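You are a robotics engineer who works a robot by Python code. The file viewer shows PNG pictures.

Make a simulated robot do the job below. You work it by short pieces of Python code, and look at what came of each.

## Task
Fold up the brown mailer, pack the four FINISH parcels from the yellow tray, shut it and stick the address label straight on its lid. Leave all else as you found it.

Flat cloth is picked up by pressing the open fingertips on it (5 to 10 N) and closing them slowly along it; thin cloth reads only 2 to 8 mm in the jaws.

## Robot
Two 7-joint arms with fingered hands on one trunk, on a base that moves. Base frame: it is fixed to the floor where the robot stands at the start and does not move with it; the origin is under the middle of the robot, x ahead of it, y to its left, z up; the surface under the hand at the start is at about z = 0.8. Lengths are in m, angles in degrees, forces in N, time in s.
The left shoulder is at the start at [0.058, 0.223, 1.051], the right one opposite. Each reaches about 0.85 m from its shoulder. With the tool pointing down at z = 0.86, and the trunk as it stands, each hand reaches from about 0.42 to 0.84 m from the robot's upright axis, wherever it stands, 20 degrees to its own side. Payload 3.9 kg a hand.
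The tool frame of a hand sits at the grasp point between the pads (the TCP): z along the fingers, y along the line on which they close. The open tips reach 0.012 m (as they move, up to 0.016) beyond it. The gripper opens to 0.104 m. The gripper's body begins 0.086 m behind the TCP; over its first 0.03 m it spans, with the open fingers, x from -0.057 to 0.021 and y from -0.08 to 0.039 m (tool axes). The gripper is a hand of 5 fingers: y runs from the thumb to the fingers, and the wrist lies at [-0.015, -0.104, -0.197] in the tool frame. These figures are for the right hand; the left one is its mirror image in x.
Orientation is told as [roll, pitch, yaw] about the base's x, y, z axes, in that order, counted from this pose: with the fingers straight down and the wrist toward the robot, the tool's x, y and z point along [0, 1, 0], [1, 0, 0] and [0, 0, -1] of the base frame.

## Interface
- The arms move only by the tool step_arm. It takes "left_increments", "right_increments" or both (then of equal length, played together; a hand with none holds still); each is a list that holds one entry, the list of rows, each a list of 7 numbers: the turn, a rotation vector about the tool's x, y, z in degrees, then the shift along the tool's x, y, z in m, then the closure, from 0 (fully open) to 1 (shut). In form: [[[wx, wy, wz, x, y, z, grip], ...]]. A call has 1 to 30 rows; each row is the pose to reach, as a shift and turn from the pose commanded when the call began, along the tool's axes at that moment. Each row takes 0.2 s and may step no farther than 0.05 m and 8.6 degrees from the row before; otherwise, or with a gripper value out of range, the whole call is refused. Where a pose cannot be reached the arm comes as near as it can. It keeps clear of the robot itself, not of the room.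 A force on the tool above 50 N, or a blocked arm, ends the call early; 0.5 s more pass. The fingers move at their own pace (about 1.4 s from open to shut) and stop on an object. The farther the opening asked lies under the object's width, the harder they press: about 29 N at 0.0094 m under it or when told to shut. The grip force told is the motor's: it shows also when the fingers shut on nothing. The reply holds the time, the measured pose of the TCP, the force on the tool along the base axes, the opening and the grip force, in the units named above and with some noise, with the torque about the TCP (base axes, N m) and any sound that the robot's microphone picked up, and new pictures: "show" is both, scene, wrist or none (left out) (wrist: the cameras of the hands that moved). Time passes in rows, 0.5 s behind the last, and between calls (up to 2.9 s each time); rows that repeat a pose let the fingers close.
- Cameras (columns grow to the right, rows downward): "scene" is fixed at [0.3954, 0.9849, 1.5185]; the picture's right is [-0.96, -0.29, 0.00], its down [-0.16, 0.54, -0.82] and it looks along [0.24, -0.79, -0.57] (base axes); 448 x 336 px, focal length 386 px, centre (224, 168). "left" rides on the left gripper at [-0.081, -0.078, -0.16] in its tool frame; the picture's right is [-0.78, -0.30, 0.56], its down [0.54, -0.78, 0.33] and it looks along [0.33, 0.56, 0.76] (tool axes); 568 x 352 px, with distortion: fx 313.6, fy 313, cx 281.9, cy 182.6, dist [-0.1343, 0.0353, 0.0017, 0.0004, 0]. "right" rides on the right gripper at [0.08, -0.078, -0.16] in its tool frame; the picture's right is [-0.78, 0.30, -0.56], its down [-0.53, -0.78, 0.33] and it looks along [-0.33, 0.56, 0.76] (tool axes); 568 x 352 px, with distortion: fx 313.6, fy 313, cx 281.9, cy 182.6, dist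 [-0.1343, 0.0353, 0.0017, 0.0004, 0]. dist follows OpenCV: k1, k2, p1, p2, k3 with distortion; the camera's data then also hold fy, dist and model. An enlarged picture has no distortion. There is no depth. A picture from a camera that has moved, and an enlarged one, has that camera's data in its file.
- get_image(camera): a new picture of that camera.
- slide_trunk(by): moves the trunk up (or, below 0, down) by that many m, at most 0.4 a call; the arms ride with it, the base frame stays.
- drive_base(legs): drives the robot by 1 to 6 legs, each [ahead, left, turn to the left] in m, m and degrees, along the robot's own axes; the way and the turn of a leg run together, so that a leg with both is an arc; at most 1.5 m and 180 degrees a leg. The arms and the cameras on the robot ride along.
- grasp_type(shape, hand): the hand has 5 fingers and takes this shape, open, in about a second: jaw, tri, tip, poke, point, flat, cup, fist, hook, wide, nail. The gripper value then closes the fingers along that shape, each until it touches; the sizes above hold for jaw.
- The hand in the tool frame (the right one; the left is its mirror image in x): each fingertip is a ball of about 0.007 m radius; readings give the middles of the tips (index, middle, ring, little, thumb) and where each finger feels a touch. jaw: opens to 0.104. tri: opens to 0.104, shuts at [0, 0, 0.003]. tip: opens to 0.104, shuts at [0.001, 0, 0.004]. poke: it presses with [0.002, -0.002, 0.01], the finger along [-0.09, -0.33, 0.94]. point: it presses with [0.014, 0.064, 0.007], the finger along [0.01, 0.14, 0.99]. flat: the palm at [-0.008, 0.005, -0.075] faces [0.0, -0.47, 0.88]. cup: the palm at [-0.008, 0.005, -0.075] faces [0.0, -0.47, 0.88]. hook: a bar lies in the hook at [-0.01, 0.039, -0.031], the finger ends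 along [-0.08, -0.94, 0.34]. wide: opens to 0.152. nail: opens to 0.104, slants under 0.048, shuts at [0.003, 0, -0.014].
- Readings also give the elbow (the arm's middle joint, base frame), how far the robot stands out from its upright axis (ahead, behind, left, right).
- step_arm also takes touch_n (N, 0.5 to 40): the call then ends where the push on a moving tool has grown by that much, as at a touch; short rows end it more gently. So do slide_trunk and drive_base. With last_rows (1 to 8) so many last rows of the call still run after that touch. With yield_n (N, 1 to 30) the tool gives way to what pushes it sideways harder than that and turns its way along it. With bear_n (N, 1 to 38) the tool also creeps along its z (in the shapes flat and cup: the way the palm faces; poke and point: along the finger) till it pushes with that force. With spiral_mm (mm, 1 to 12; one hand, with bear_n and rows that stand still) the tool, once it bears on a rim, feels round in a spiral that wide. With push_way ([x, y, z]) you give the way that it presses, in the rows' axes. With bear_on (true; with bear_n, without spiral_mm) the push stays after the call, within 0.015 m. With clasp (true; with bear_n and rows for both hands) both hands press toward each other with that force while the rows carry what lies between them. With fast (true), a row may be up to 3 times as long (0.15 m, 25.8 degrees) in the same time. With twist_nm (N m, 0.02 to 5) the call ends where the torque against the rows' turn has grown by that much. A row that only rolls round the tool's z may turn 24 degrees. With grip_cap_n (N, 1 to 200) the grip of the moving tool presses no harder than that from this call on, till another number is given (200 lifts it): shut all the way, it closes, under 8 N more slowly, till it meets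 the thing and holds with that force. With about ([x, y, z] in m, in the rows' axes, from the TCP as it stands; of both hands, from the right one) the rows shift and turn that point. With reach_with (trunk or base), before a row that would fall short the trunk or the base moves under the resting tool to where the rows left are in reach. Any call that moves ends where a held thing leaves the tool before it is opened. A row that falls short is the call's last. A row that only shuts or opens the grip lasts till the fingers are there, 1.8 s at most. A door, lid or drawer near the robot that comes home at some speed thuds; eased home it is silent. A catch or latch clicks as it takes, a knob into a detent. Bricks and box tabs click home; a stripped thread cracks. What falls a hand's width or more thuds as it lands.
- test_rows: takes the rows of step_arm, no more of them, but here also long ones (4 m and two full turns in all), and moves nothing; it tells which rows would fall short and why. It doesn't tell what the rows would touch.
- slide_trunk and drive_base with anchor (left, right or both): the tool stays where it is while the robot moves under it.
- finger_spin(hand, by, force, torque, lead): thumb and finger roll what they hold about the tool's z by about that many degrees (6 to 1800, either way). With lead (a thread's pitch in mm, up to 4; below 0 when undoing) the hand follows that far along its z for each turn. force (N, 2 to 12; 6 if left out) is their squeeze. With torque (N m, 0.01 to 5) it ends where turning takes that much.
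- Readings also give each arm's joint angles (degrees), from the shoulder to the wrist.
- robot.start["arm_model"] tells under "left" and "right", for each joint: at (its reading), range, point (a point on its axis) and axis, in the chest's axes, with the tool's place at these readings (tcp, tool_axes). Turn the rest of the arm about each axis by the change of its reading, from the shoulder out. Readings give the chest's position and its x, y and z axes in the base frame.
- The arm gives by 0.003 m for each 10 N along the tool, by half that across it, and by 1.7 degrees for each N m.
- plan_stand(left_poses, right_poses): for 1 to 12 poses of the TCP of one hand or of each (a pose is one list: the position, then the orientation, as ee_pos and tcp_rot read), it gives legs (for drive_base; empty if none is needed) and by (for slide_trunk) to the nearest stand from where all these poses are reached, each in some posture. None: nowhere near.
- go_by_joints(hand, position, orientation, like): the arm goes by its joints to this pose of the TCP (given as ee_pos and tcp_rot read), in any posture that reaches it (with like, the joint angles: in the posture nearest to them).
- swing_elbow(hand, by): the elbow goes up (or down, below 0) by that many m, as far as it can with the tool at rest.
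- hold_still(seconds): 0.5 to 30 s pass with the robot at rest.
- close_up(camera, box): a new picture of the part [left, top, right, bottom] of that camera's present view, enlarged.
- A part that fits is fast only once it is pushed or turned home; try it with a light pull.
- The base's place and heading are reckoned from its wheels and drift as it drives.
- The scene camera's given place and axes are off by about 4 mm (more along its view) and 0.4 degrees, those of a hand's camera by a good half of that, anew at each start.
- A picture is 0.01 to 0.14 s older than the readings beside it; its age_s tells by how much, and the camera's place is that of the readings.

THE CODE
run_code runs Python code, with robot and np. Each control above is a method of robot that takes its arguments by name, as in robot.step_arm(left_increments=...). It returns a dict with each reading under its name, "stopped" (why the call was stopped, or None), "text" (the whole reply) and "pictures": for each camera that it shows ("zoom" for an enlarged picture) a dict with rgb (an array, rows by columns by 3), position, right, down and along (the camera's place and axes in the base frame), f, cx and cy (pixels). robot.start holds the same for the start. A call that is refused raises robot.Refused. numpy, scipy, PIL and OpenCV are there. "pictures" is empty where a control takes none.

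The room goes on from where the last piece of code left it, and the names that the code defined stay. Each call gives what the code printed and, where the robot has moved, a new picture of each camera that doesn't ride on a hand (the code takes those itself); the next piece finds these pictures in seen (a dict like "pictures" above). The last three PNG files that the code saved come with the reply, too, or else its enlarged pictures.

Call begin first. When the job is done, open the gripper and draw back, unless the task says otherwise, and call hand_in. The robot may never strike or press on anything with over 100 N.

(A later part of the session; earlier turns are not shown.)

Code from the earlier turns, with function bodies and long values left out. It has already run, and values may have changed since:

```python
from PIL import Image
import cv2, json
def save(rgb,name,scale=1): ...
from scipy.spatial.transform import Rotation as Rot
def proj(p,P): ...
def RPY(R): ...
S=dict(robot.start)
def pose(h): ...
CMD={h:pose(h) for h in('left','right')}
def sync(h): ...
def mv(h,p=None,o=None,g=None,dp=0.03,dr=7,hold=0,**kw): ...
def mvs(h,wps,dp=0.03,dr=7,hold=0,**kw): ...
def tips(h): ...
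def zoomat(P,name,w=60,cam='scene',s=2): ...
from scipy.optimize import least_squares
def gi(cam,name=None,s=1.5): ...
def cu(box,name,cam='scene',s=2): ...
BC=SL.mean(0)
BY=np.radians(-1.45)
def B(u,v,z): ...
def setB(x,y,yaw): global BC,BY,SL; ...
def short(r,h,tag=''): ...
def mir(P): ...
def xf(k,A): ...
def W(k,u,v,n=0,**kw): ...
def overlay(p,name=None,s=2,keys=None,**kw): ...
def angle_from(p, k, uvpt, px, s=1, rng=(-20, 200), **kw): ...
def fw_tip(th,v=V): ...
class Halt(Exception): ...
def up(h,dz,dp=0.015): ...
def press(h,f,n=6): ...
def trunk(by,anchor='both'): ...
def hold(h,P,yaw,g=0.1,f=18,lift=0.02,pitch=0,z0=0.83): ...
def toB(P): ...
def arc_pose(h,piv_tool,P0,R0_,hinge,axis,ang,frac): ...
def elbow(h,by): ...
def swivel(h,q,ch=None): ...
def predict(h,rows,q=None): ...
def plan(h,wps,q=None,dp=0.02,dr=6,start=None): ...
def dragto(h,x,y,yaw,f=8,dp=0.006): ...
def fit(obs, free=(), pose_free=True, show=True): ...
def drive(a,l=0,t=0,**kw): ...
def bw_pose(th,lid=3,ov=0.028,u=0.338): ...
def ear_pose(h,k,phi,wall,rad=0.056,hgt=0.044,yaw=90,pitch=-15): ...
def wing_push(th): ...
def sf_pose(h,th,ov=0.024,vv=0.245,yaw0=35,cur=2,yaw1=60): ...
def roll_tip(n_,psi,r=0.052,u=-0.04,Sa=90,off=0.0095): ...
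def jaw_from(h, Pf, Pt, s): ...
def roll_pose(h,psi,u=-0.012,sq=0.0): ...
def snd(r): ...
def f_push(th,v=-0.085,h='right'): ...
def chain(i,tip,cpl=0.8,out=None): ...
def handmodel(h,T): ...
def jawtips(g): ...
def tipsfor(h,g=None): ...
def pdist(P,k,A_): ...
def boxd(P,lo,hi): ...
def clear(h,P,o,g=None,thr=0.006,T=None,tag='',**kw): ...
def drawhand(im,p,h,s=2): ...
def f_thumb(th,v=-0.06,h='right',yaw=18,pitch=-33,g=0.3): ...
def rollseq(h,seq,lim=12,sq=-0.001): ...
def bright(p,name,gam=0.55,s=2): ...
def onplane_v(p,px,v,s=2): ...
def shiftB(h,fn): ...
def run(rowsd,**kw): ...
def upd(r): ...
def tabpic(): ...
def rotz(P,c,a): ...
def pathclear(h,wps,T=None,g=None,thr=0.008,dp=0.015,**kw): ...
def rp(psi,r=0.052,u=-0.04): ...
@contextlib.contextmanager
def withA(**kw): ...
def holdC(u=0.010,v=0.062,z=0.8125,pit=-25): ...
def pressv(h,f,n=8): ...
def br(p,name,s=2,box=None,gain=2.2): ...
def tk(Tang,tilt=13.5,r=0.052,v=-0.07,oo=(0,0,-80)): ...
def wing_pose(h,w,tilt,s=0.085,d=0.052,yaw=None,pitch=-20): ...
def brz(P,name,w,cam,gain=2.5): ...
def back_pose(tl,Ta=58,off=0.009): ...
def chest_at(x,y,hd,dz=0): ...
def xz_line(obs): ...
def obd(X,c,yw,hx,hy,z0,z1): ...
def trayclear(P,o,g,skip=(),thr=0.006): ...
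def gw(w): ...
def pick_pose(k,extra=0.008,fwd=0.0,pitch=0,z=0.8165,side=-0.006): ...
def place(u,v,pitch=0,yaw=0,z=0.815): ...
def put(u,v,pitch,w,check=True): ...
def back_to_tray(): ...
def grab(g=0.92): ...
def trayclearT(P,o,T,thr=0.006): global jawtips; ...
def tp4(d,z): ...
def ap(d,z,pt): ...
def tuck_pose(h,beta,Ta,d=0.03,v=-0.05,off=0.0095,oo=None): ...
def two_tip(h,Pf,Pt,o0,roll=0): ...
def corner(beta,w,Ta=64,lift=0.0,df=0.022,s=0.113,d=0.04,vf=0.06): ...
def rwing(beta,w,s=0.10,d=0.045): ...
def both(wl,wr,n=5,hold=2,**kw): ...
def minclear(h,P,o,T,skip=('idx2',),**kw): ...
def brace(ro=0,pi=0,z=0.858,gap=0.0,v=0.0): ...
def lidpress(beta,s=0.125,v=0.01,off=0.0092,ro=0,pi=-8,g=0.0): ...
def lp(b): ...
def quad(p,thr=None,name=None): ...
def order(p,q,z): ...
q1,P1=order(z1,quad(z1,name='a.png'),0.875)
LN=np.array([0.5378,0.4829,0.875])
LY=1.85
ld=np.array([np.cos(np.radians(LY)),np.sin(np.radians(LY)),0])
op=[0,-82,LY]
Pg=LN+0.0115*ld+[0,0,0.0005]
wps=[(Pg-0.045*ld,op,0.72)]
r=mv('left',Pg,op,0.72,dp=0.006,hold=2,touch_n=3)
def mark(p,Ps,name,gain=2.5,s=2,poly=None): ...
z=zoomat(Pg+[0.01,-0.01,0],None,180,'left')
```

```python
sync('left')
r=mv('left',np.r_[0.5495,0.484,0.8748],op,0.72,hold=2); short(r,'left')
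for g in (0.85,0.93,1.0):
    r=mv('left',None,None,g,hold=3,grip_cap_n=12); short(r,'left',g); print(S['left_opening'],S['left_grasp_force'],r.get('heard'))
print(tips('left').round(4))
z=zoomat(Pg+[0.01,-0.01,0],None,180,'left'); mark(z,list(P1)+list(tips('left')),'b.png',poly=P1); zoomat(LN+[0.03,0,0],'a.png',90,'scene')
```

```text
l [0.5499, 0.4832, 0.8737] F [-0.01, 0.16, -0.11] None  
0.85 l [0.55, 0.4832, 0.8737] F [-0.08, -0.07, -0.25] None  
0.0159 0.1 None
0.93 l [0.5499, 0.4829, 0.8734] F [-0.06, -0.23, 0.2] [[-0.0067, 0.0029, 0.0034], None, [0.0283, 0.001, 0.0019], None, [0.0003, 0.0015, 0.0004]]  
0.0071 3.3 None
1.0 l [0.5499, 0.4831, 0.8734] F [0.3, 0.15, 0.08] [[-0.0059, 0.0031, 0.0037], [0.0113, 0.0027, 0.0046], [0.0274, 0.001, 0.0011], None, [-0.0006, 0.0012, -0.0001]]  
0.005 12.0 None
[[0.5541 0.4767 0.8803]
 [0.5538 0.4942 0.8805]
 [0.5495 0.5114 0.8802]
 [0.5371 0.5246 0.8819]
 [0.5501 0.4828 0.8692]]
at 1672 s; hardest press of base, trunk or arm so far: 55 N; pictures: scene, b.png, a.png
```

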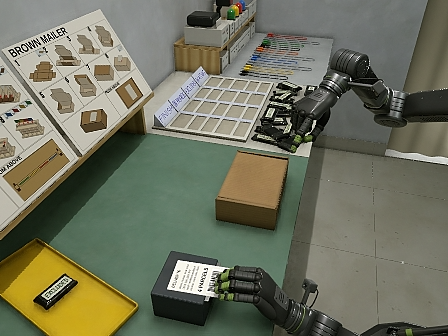

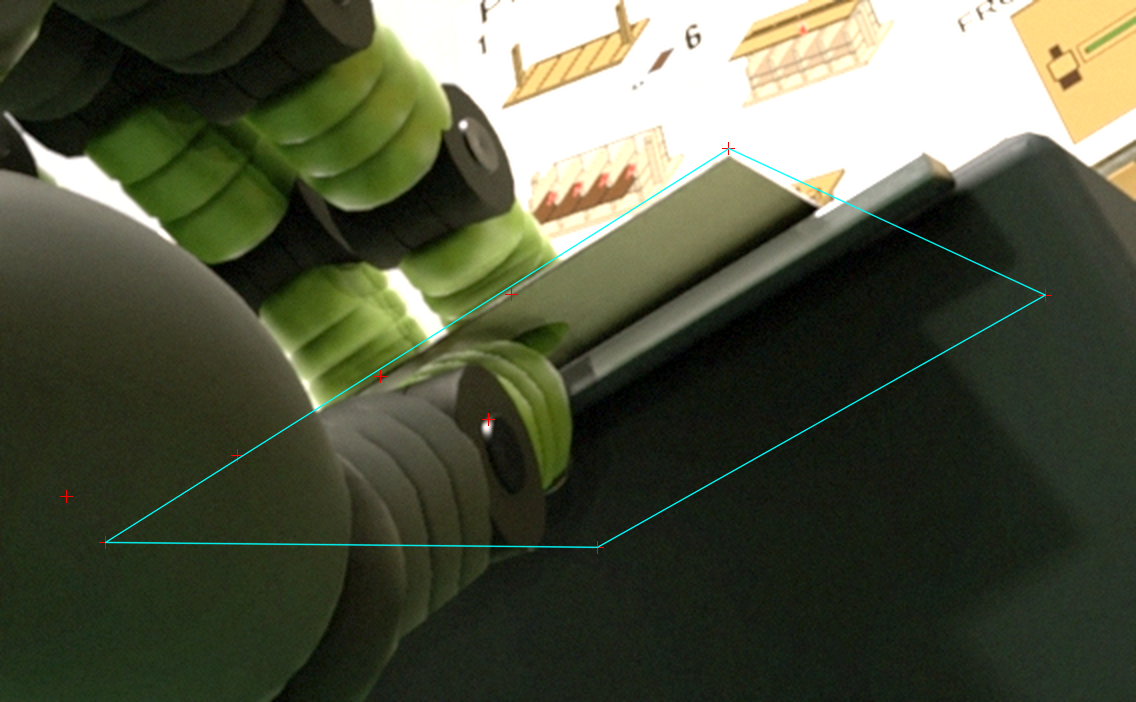

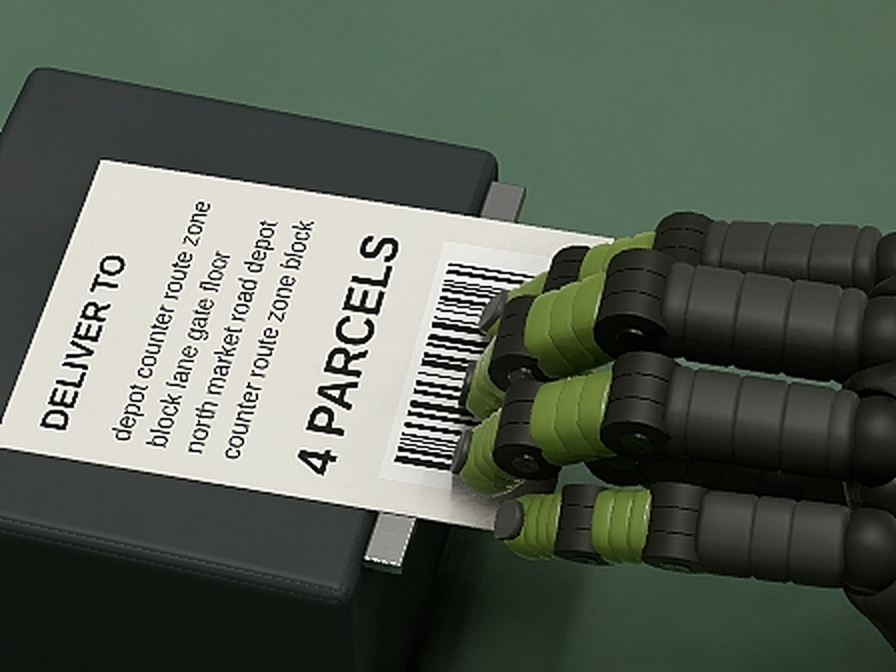

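```python
sync('left'); p0=CMD['left'][0].copy()
for d in ((-0.002,0.003),(-0.005,0.007),(-0.01,0.014)):
    r=mv('left',p0+d[0]*ld+[0,0,d[1]],None,dp=0.002,hold=2); short(r,'left'); print(S['left_opening'],r.get('heard'))
    if np.linalg.norm(r['left_mean force'])>6: break
z=zoomat(Pg+[0.03,-0.01,0],None,220,'left'); mark(z,list(tips('left')),'b.png',poly=P1); zoomat(LN+[0.04,0,0],'a.png',100,'scene')
```

```text
l [0.5487, 0.4832, 0.8769] F [0.02, 0.24, 0.18] [[-0.0058, 0.0027, 0.0026], [0.0118, 0.0019, 0.0033], [0.0279, 0.0007, 0.0007], None, [-0.0009, 0.0026, 0.0004]]  
0.0051 None
 l [0.5446, 0.4836, 0.882] F [-0.08, -0.19, 0.76] [[-0.0061, 0.0036, 0.0029], [0.0111, 0.0016, 0.003], [0.0275, 0.0015, 0.0012], None, [-0.0009, 0.0015, 0.0008]]  
0.0051 None
 l [0.5387, 0.4824, 0.8888] F [-0.23, -0.03, 0.3] [[-0.0061, 0.0031, 0.0034], [0.011, 0.0022, 0.0032], [0.028, 0.0013, 0.0005], None, [-0.0016, 0.0027, 0.0009]]  
0.0046 None
at 1675 s; hardest press of base, trunk or arm so far: 55 N; pictures: scene, b.png, a.png
```

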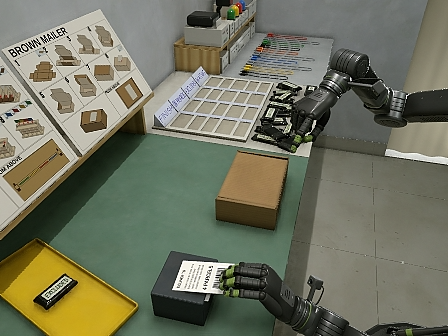

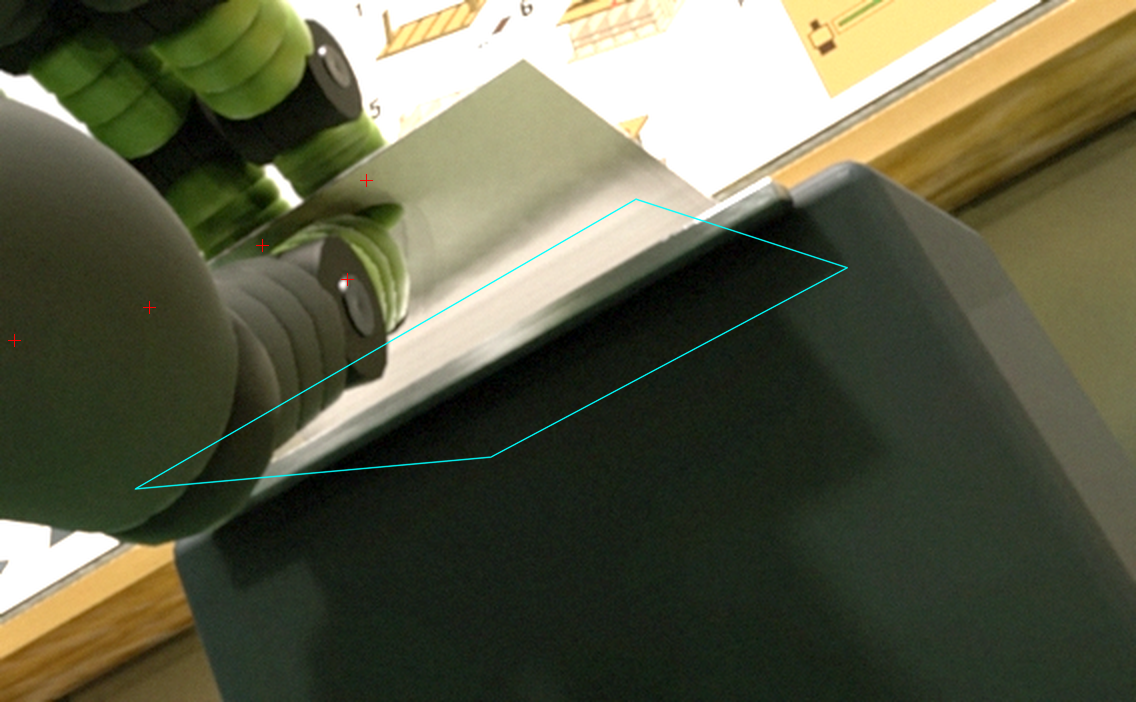

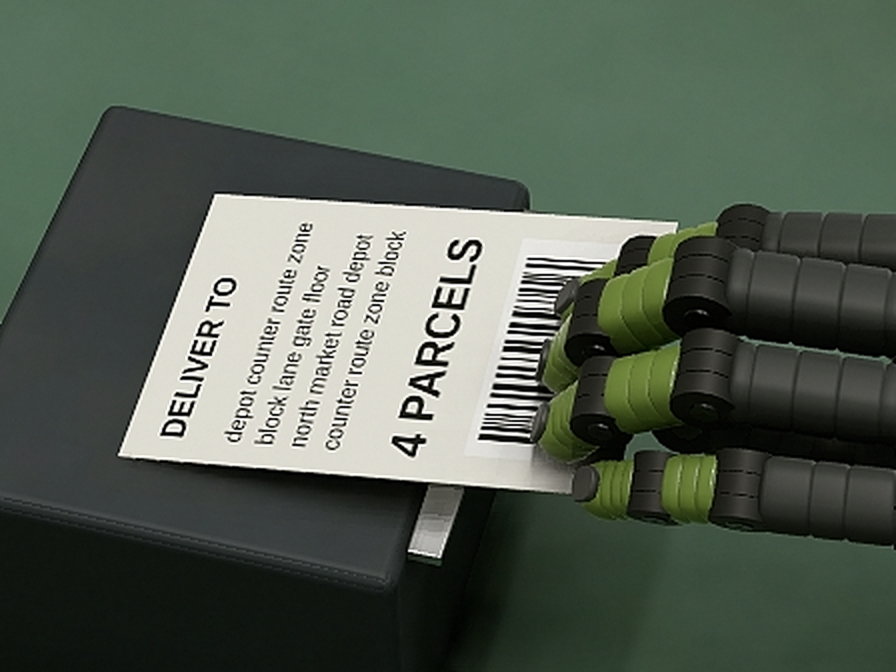

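```python
r=mv('left',p0-0.02*ld+[0,0,0.045],None,dp=0.005,hold=2); short(r,'left')
r=mv('left',p0-0.02*ld+[0,0,0.085],None,dp=0.008,hold=2); short(r,'left'); print(S['left_joint angles'])
Pn=pose('left')[0]
zl=zoomat(Pn+[0.04,0,-0.01],None,240,'left'); mark(zl,list(tips('left')),'b.png',gain=1.8); zs2=zoomat(Pn+[0.03,0,0],'a.png',100,'scene')
```

```text
l [0.5293, 0.4835, 0.9183] F [-0.15, 0.26, 0.02] [[-0.0049, 0.0026, 0.0017], [0.0113, 0.0019, 0.0025], [0.0267, 0.0014, 0.0001], [0.0399, 0.0022, -0.0117], [-0.0005, 0.0019, 0.001]]  
 l [0.5301, 0.4834, 0.96] F [0.04, -0.16, 0.39] [[-0.0051, 0.0029, 0.0023], [0.0108, 0.0016, 0.0034], [0.0263, 0.0006, -0.0017], None, [-0.0003, 0.0028, 0.0008]]  
[10.5, 26.0, -18.4, 102.1, -106.7, -30.6, 125.0]
at 1679 s; hardest press of base, trunk or arm so far: 55 N; pictures: scene, b.png, a.png
```

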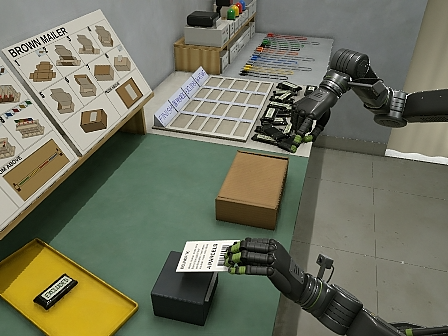

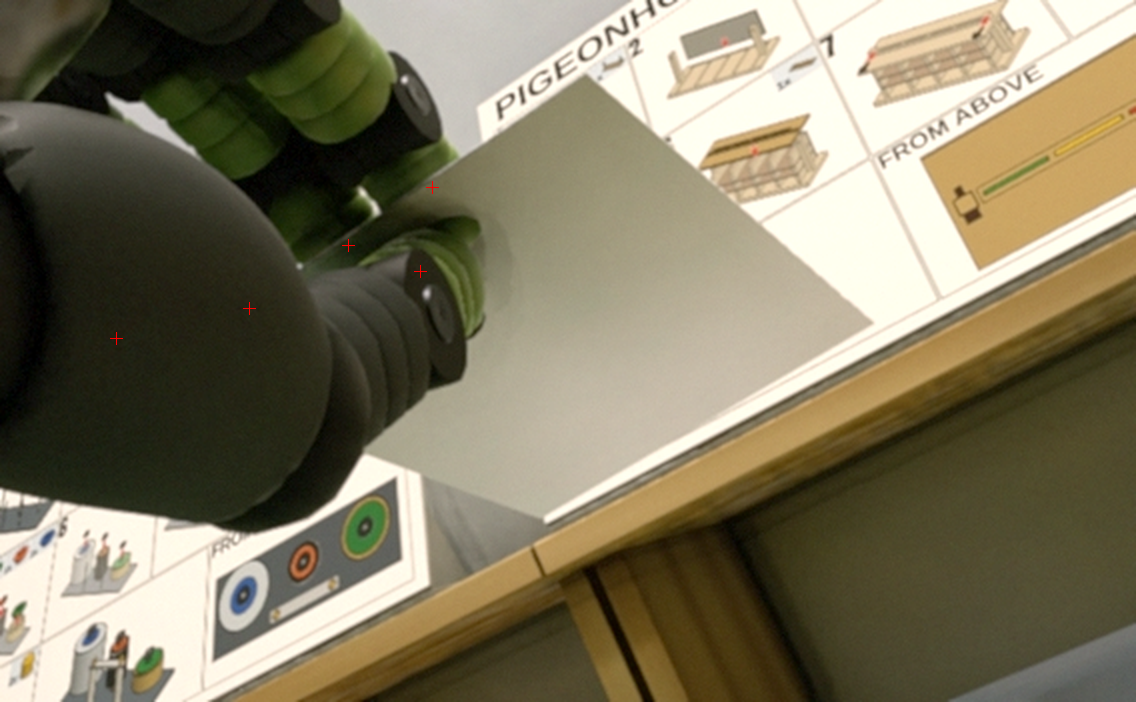

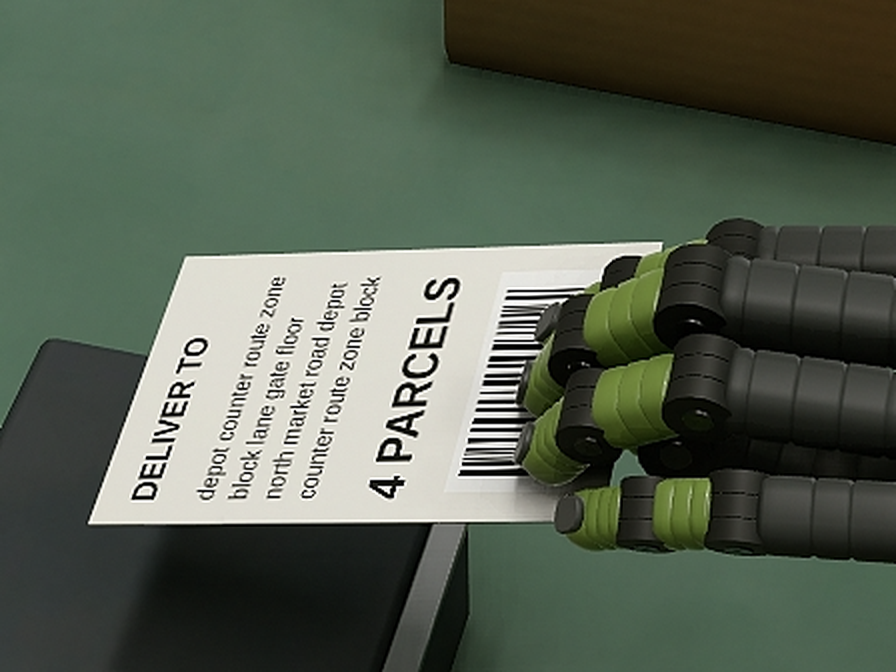

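```python
LC=np.array([[0,-0.038,0],[0,0.038,0],[0.114,0.038,0],[0.114,-0.038,0]])  # near-right, near-left, far-left, far-right
def lab(x): return LC@Rot.from_euler('xyz',x[3:6],degrees=True).as_matrix().T+x[:3]
def fitlab(obs,x0,prior=None):
    def f(x):
        C=lab(x); e=[]
        for p,s,k,px in obs:
            q=(np.array(px)+.5)/s-.5
            if isinstance(k,int): e+=list((proj(p,C[k])-q)*np.linalg.norm(C[k]-p['position'])/p['f']*1000)
            else:
                a,b=proj(p,C[k[0]]),proj(p,C[k[1]]); d=(b-a)/np.linalg.norm(b-a); e+=[(d[0]*(q-a)[1]-d[1]*(q-a)[0])*np.linalg.norm(C[k[0]]-p['position'])/p['f']*1000,0]
        return np.r_[e,[] if prior is None else prior(x)]
    s=least_squares(f,x0,x_scale=[.001]*3+[1]*3); print('label',s.x[:3].round(4),s.x[3:].round(1),'res',np.linalg.norm(f(s.x)[:2*len(obs)].reshape(-1,2),axis=1).round(1)); return s.x
oL=[(zl,2,0,(586,74)),(zl,2,3,(873,322)),(zl,2,2,(543,518)),(zl,2,(0,1),(390,208)),(zl,2,(1,2),(368,456))]
x0=np.r_[Pn+[-0.012,0,0.002],0,12,2]
xl=fitlab(oL,x0)
xs=fitlab([(zs2,2,3,(185,256)),(zs2,2,2,(89,523)),(zs2,2,0,(662,241)),(zs2,2,(1,2),(540,522))],x0,prior=lambda x:[(x[2]-xl[2])*1000])
Pt,Rt=pose('left'); print(Pt,S['left_tcp_rot']); CT=(lab(xl)-Pt)@Rt; print(CT.round(4))
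```

```text
label [0.5207 0.4853 0.9628] [-3.5 14.2  3.4] res [0.1 0.1 0.1 0.2 0.1]
label [0.5132 0.4927 0.9628] [-3.1 14.1  4.7] res [0.1 0.2 0.3 0.1]
[0.5301 0.4834 0.96  ] [3.2, -82.2, -1.0]
[[-0.0356  0.0041 -0.0086]
 [ 0.0401 -0.0012 -0.0107]
 [ 0.0424 -0.014   0.1026]
 [-0.0334 -0.0087  0.1047]]
at 1679 s; hardest press of base, trunk or arm so far: 55 N; pictures: none, as the robot has not moved
```

```python
rx,ry,rh=S['robot x, y, heading']
r=drive(0.005,-0.30,0); short(r,'left'); short(r,'right'); print(S['left_joint angles'],S['right_joint angles'])
pl=gi('left','b.png',2); zoomat(B(0,0,0.89),'a.png',120,'scene')
```

```text
drive None [-0.0529, -0.0621, -1.0] [0.0391, 0.2948, 0.8521] [0.1994, -0.4728, 1.0002]
 l [0.5306, 0.1794, 0.9602] F [0.5, -0.4, 0.6] [[-0.0051, 0.0032, 0.0021], [0.0111, 0.0017, 0.0028], [0.0272, 0.0008, 0.0001], None, [-0.0001, 0.0011, 0.0014]]  
 r [0.4321, -0.1601, 1.0213] F [-0.5, 0.6, -0.5] None  
[10.6, 25.9, -18.5, 102.0, -106.7, -30.5, 124.8] [58.1, 36.3, -33.8, 112.2, 72.1, -77.0, -0.7]
at 1681 s; hardest press of base, trunk or arm so far: 55 N; pictures: scene, b.png, a.png
```

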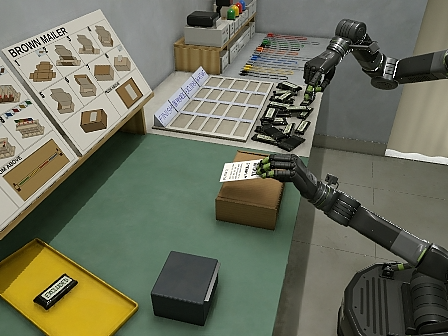

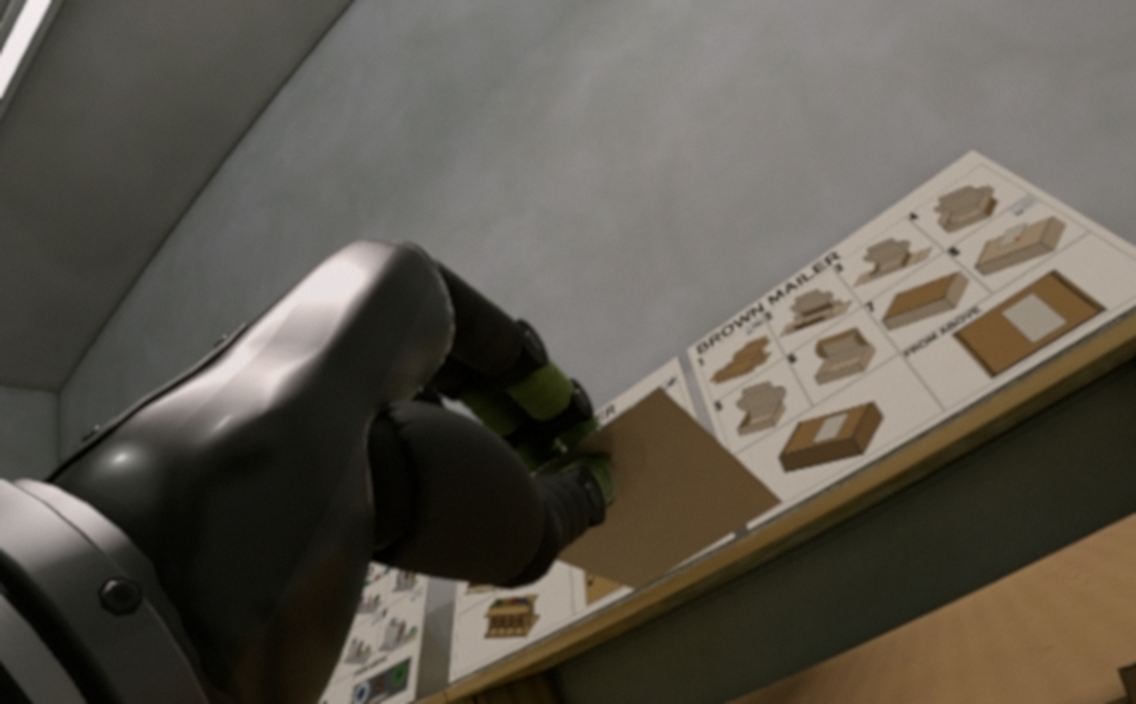

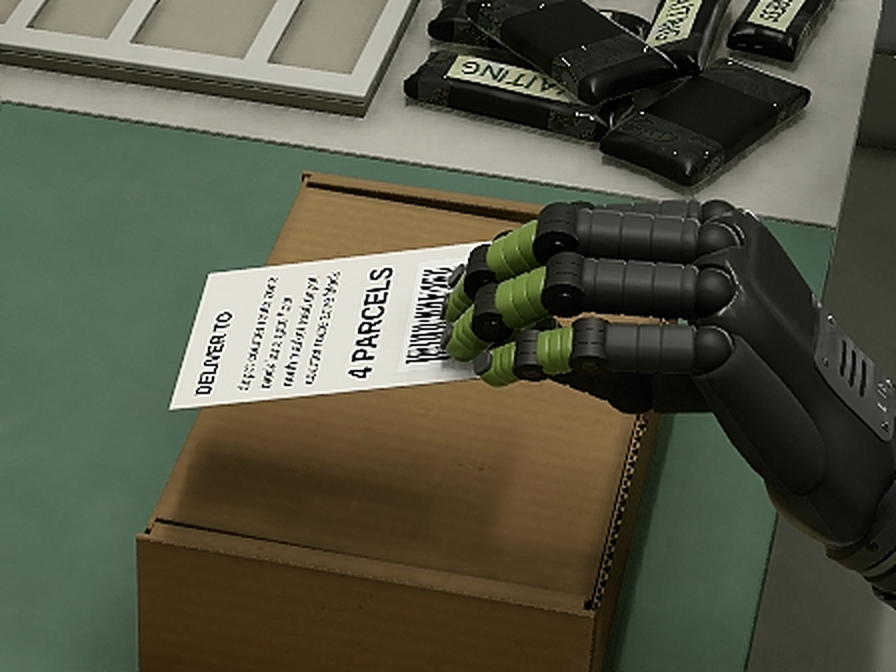

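```python
cu([440,95,568,195],'a.png','left',2)
wps=[(np.r_[0.54,-0.03,1.02],[0,-5,60])]
plan('right',wps); pathclear('right',wps,T=S['right_fingertips'],thr=0.03)
r=mvs('right',wps); r=mv('right',None,None,hold=2); short(r,'right'); print(S['right_joint angles'],S['right_elbow'])
pr=gi('right'); overlay(pr,'c.png',2,keys=['base','F','K','lid','PL','PR']); br(pr,'b.png',2,gain=1.4)
```

```text
plan right err 0.0000 margin 34 at 8/9 [82, 11, -57, 69, 75, -73, -11] elbow zmin 1.009 wrist zmin 1.188 end q [82, 11, -57, 69, 75, -73, -11] elbow [ 0.29 -0.34  1.09]
path: clear
 r [0.5396, -0.0306, 1.0188] F [-0.14, 0.02, 0.07] None  
[77.6, 8.4, -47.0, 70.1, 67.0, -78.9, -12.9] [0.2902, -0.327, 1.0665]
at 1684 s; hardest press of base, trunk or arm so far: 55 N; pictures: scene, a.png, c.png, b.png
```

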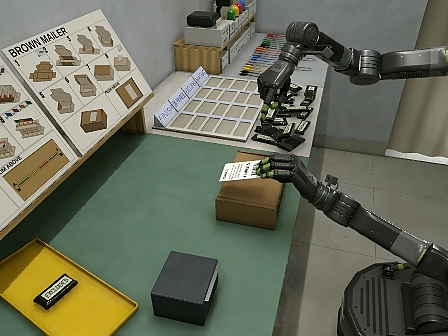

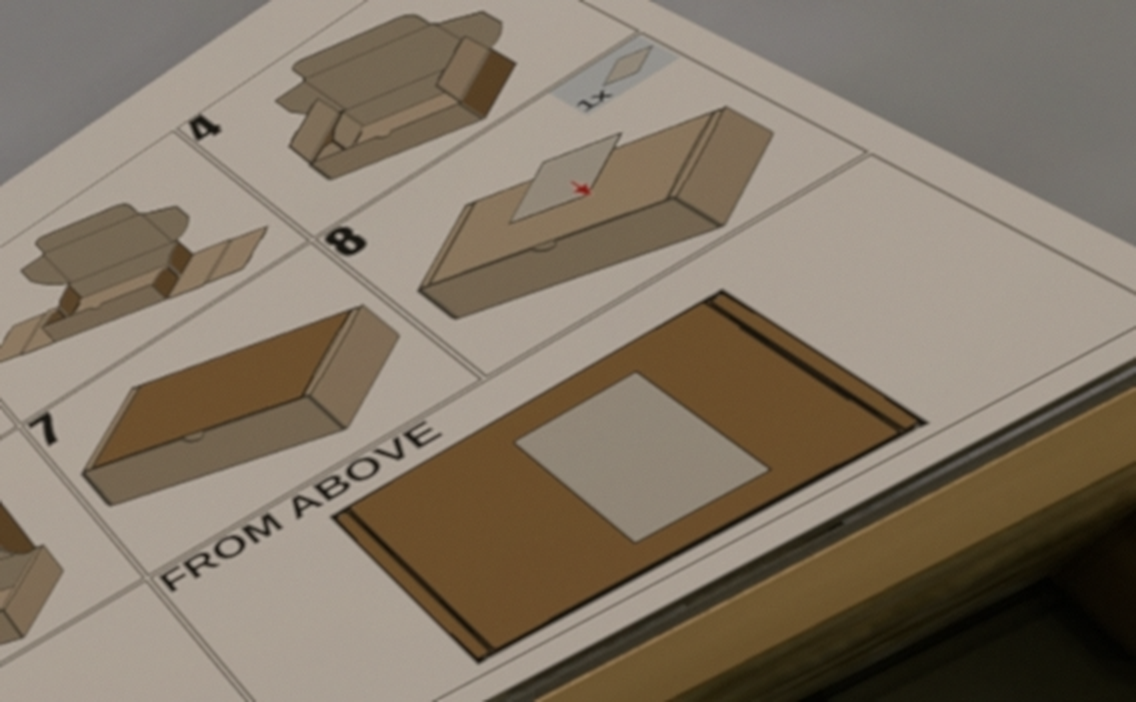

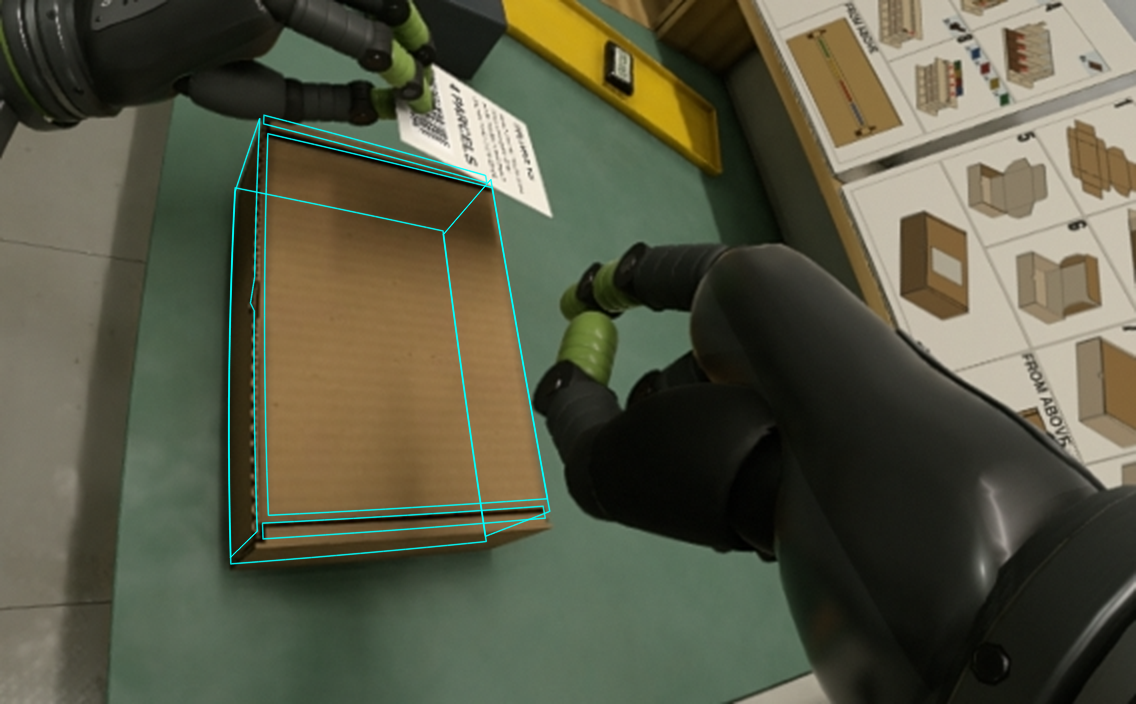

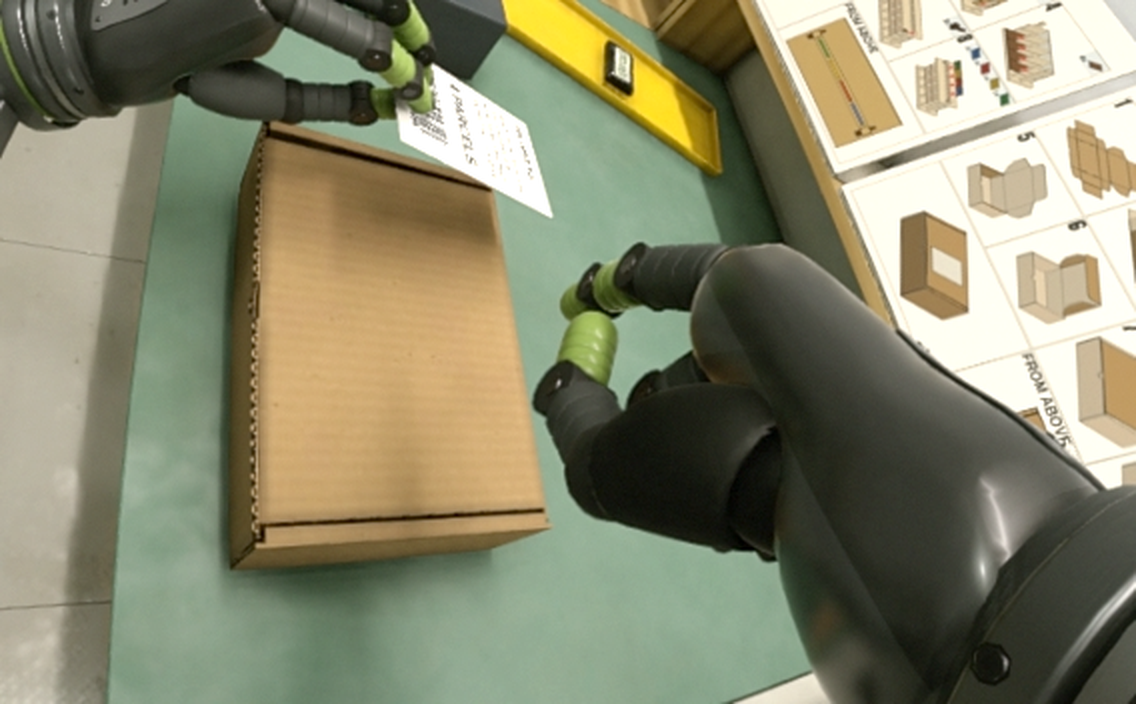

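```python
oR=[(pr,2,'base',(-0.080,-0.1245,-0.001),(230,569)),(pr,2,'F',(-0.152,-0.122,-0.0015),(253,541)),(pr,2,'F',(-0.152,0.122,-0.0015),(262,123)),(pr,2,'base',(-0.080,0.1245,-0.001),(238,189)),
(pr,2,'base',(0.080,-0.1245,-0.001),(492,549)),(pr,2,'SR',(0.080,-0.1965,-0.0015),(549,528))]
fit(oR); yb=np.degrees(BY)
Pt,Rt=pose('left'); Cw=Pt+CT@Rt.T; print(Cw.round(4))
xr=fitlab([(pr,2,0,(400,137)),(pr,2,3,(552,217)),(pr,2,2,(526,124)),(pr,2,(1,2),(450,74))],np.r_[Cw[:2].mean(0),-3.5,14,3.4],prior=lambda x:[(x[2]-Cw[:2,2].mean())*1000]); print(lab(xr).round(4))
zs=zoomat(B(0,0,0.88),None,120,'scene'); overlay(zs,'a.png',2,keys=['base','F','K','lid','PL','PR'])
# label frame in the tool frame
ex=(CT[2]+CT[3]-CT[0]-CT[1]); ex/=np.linalg.norm(ex); ey=(CT[1]+CT[2]-CT[0]-CT[3]); ey-=ex*(ey@ex); ey/=np.linalg.norm(ey); RLT=np.c_[ex,ey,np.cross(ex,ey)]; FT=(CT[2]+CT[3])/2
def lidz(u): return 0.877-(0.079-u)*np.tan(np.radians(1.7))
def place(th,dz=0,du=0,dv=0,dyaw=0):
    Rl=Rot.from_euler('xyz',[0,th,yb+dyaw],degrees=True).as_matrix(); R=Rl@RLT.T
    far=B(0.0015+0.057+du,dv,lidz(0.058)+dz)
    return far-R@FT,R
for th in (10,13,16,19,22):
    P,R=place(th); print(th,P.round(4),RPY(R).round(1)); clear('left',P,R,T=S['left_fingertips'],thr=0.012)
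```

```text
fit B [0.5614 0.1026] 0.4 {} res mm [1.  1.  2.4 1.4 2.5 1.6]
[[0.5235 0.1454 0.9632]
 [0.5183 0.2211 0.9587]
 [0.6286 0.2271 0.9307]
 [0.6339 0.1514 0.9352]]
label [0.5243 0.1878 0.9612] [-1.7 14.6  2.1] res [0.2 0.7 0.5 0.3]
[[0.5259 0.1499 0.9623]
 [0.5226 0.2257 0.9601]
 [0.6328 0.2298 0.9313]
 [0.6362 0.1539 0.9336]]
10 [0.5171 0.0999 0.894 ] [ 47.2 -84.6 -48.5]
 thb1-F -2, thb1-lid -1, thb1-T -0, thb2-lid 2, thb2-T 5, thb0-F 5, thb2-F 7, thb0-T 10, thb0-lid 11
13 [0.5181 0.0999 0.8993] [ 30.  -82.3 -31.4]
 thb1-F 4, thb1-lid 5, thb1-T 6, thb0-F 8, thb2-lid 8, thb2-T 11
16 [0.5195 0.0999 0.9046] [ 21.2 -79.7 -22.7]
 thb1-F 10, thb1-lid 11
19 [0.5211 0.0999 0.9098] [ 16.  -76.8 -17.6]
 clear
22 [0.523  0.0999 0.915 ] [ 12.6 -74.  -14.4]
 clear
at 1684 s; hardest press of base, trunk or arm so far: 55 N; pictures: a.png
```

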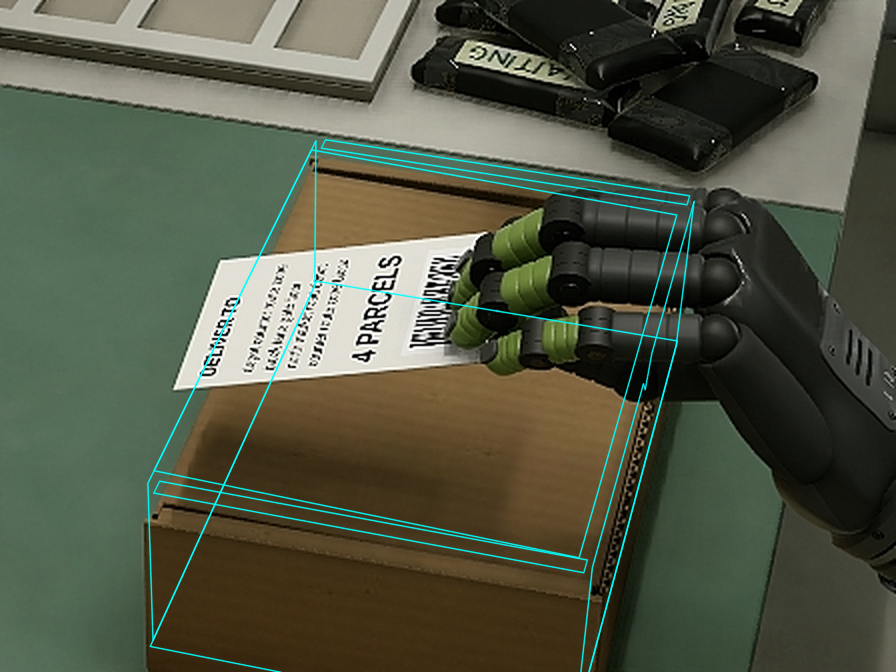

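```python
P,R=place(15,dz=0.012,du=-0.002,dv=-0.0035,dyaw=0.7)
wps=[(P+[0,0,0.03],R),(P,R)]
plan('left',wps); pathclear('left',wps,T=S['left_fingertips'],thr=0.015)
r=mvs('left',wps,dp=0.012); r=mv('left',None,None,hold=2); short(r,'left'); print(S['left_joint angles'],S['left_elbow'])
Pt,Rt=pose('left'); Cw=Pt+CT@Rt.T; print(np.array([toB(c) for c in Cw]).round(4))
zr=zoomat(B(0,0,0.88),None,300,'right'); br(zr,'c.png',2,gain=1.2); zs=zoomat(B(0,0,0.88),'a.png',110,'scene')
zl=zoomat(Pt+[0.04,0,-0.01],None,260,'left'); mark(zl,list(Cw),'b.png',gain=1.8)
```

```text
plan left err 0.0000 margin 41 at 3/7 [13, 26, -30, 103, -102, -37, 116] elbow zmin 0.853 wrist zmin 0.842 end q [16, 28, -38, 98, -104, -44, 119] elbow [0.06 0.3  0.86]
path: clear
 l [0.5174, 0.0963, 0.9146] F [-0.13, 0.19, -0.09] [[-0.007, 0.0044, 0.0034], [0.0108, 0.0017, 0.002], [0.0276, 0.0006, 0.0011], None, [0.0007, 0.0018, 0.0015]]  
[11.0, 20.5, -28.5, 97.6, -114.2, -35.7, 123.5] [0.0422, 0.2665, 0.8385]
[[-0.0527 -0.0417  0.9177]
 [-0.0539  0.0343  0.9176]
 [ 0.0562  0.036   0.8881]
 [ 0.0574 -0.04    0.8882]]
at 1688 s; hardest press of base, trunk or arm so far: 55 N; pictures: scene, c.png, a.png, b.png
```

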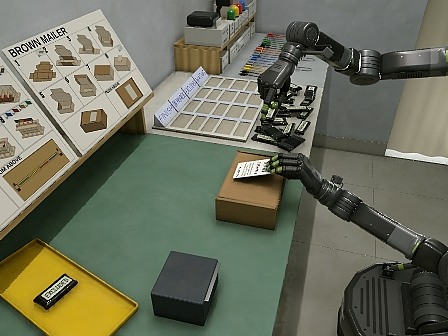

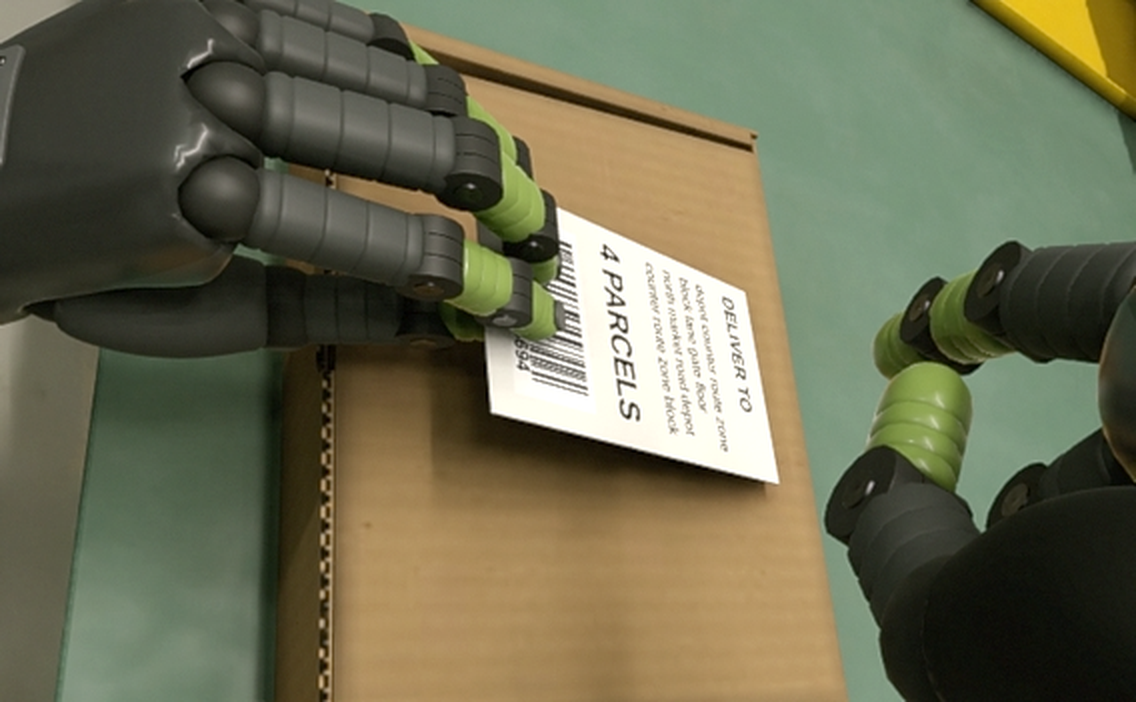

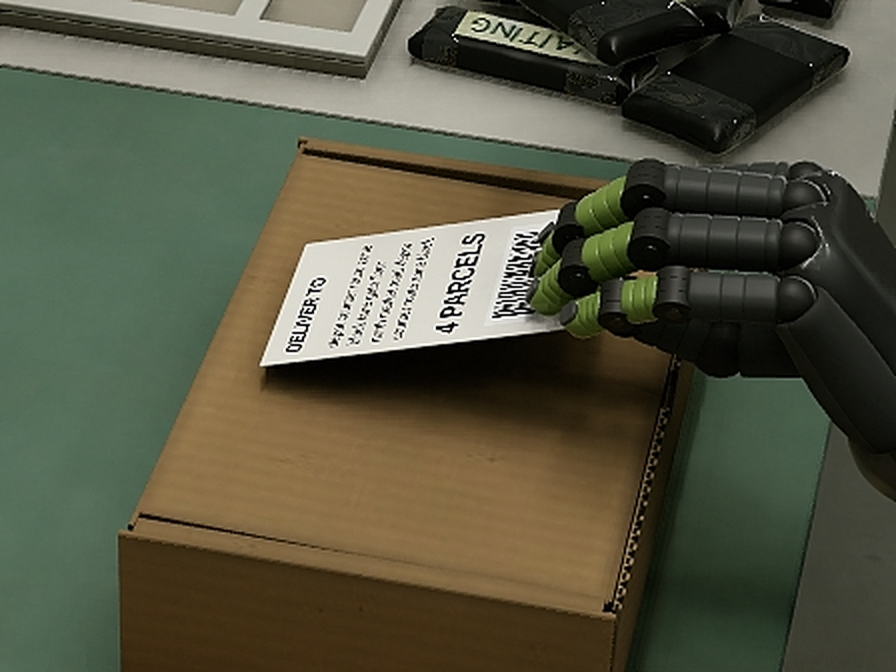

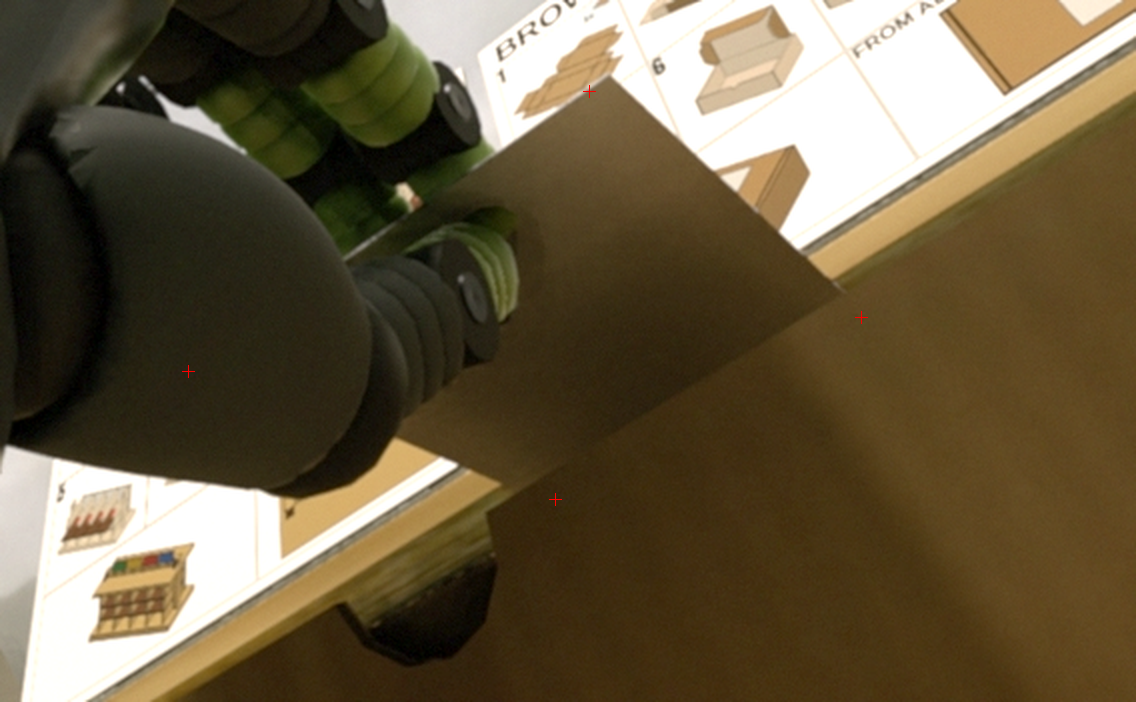

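```python
x0=np.r_[Cw[:2].mean(0),0,15,1]
xl=fitlab([(zl,2,0,(610,76)),(zl,2,3,(845,292)),(zl,2,(0,1),(420,207)),(zl,2,(1,2),(397,437)),(zl,2,(2,3),(600,438))],x0)
print('left ',np.array([toB(c) for c in lab(xl)]).round(4).tolist(), xl[5]-yb)
xr=fitlab([(zr,2,0,(491,413)),(zr,2,3,(779,484)),(zr,2,2,(746,293)),(zr,2,(1,2),(560,208))],x0,prior=lambda x:[(x[2]-xl[2])*300])
print('right',np.array([toB(c) for c in lab(xr)]).round(4).tolist(), xr[5]-yb)
sv=(BC[0],BC[1],np.degrees(BY))
fit([(zs,2,'SL',(0.080,0.1965,-0.0015),(118,531)),(zs,2,'SL',(-0.080,0.1965,-0.0015),(614,616)),(zs,2,'SR',(0.080,-0.1965,-0.0015),(303,139))])
xs=fitlab([(zs,2,3,(306,245)),(zs,2,2,(261,365)),(zs,2,(0,3),(558,210)),(zs,2,(1,2),(560,330))],x0,prior=lambda x:[(x[2]-xl[2])*1000,(x[4]-xl[4])*1])
print('scene',np.array([toB(c) for c in lab(xs)]).round(4).tolist(), xs[5]-np.degrees(BY)); setB(*sv)
```

```text
label [0.5    0.0935 0.9149] [-0.1 11.   3.3] res [0.1 0.  0.1 0.  0. ]
left  [[-0.0595, -0.0466, 0.915], [-0.0634, 0.0293, 0.9148], [0.0483, 0.035, 0.893], [0.0523, -0.0409, 0.8932]] 2.941232772505683
label [0.5109 0.0995 0.9159] [ 0.4 17.2  1.4] res [0.2 0.3 0.3 0.4]
right [[-0.0499, -0.0407, 0.9157], [-0.0511, 0.0353, 0.9162], [0.0578, 0.0372, 0.8825], [0.0589, -0.0388, 0.882]] 1.0042030577153565
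fit B [0.5582 0.1155] 1.25 {} res mm [0.8 1.2 1.7]
label [0.5047 0.1066 0.915 ] [ 1.2 14.3  6.1] res [2.1 2.1 1.5 0.9]
scene [[-0.0507, -0.0457, 0.9142], [-0.0567, 0.03, 0.9158], [0.0534, 0.0393, 0.8875], [0.0594, -0.0364, 0.8859]] 4.829478782101502
at 1688 s; hardest press of base, trunk or arm so far: 55 N; pictures: none, as the robot has not moved
```

```python
def inbox(p,bx):
    Rb=Rot.from_euler('z',bx[2],degrees=True).as_matrix(); q=dict(p); q['position']=Rb.T@(np.array(p['position'])-[bx[0],bx[1],0])
    for k in ('right','down','along'): q[k]=Rb.T@np.array(p[k])
    return q
bS=(0.5582,0.1155,1.25); bR=sv
zr_b=inbox(zr,bR); zs_b=inbox(zs,bS); zl_b=inbox(zl,bR)
obs=[(zr_b,2,0,(491,413)),(zr_b,2,3,(779,484)),(zr_b,2,2,(746,293)),(zr_b,2,(1,2),(560,208)),(zs_b,2,3,(306,245)),(zs_b,2,2,(261,365)),(zs_b,2,(0,3),(558,210)),(zs_b,2,(1,2),(560,330))]
xb=fitlab(obs,np.r_[-0.053,0,0.916,0,15,0]); print(lab(xb).round(4))
overlay(zr,'c.png',2,keys=['F','K','lid','PL','PR'])
xs=fitlab(obs[4:],xb,prior=lambda x:[(x[2]-0.9155)*1000,(x[4]-17)*1]); print(lab(xs).round(4))
```

```text
label [-0.0514 -0.0041  0.9183] [ 0.1 17.8  1.3] res [0.4 0.3 0.5 0.3 0.4 0.5 0.4 0.2]
[[-0.0505 -0.0421  0.9182]
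 [-0.0523  0.0339  0.9184]
 [ 0.0562  0.0364  0.8835]
 [ 0.058  -0.0396  0.8833]]
label [-0.0511 -0.0083  0.9155] [ 0.1 17.4  2.2] res [0.4 0.2 0.4 0.1]
[[-0.0497 -0.0463  0.9154]
 [-0.0526  0.0297  0.9156]
 [ 0.0561  0.0338  0.8815]
 [ 0.059  -0.0421  0.8813]]
at 1688 s; hardest press of base, trunk or arm so far: 55 N; pictures: c.png
```

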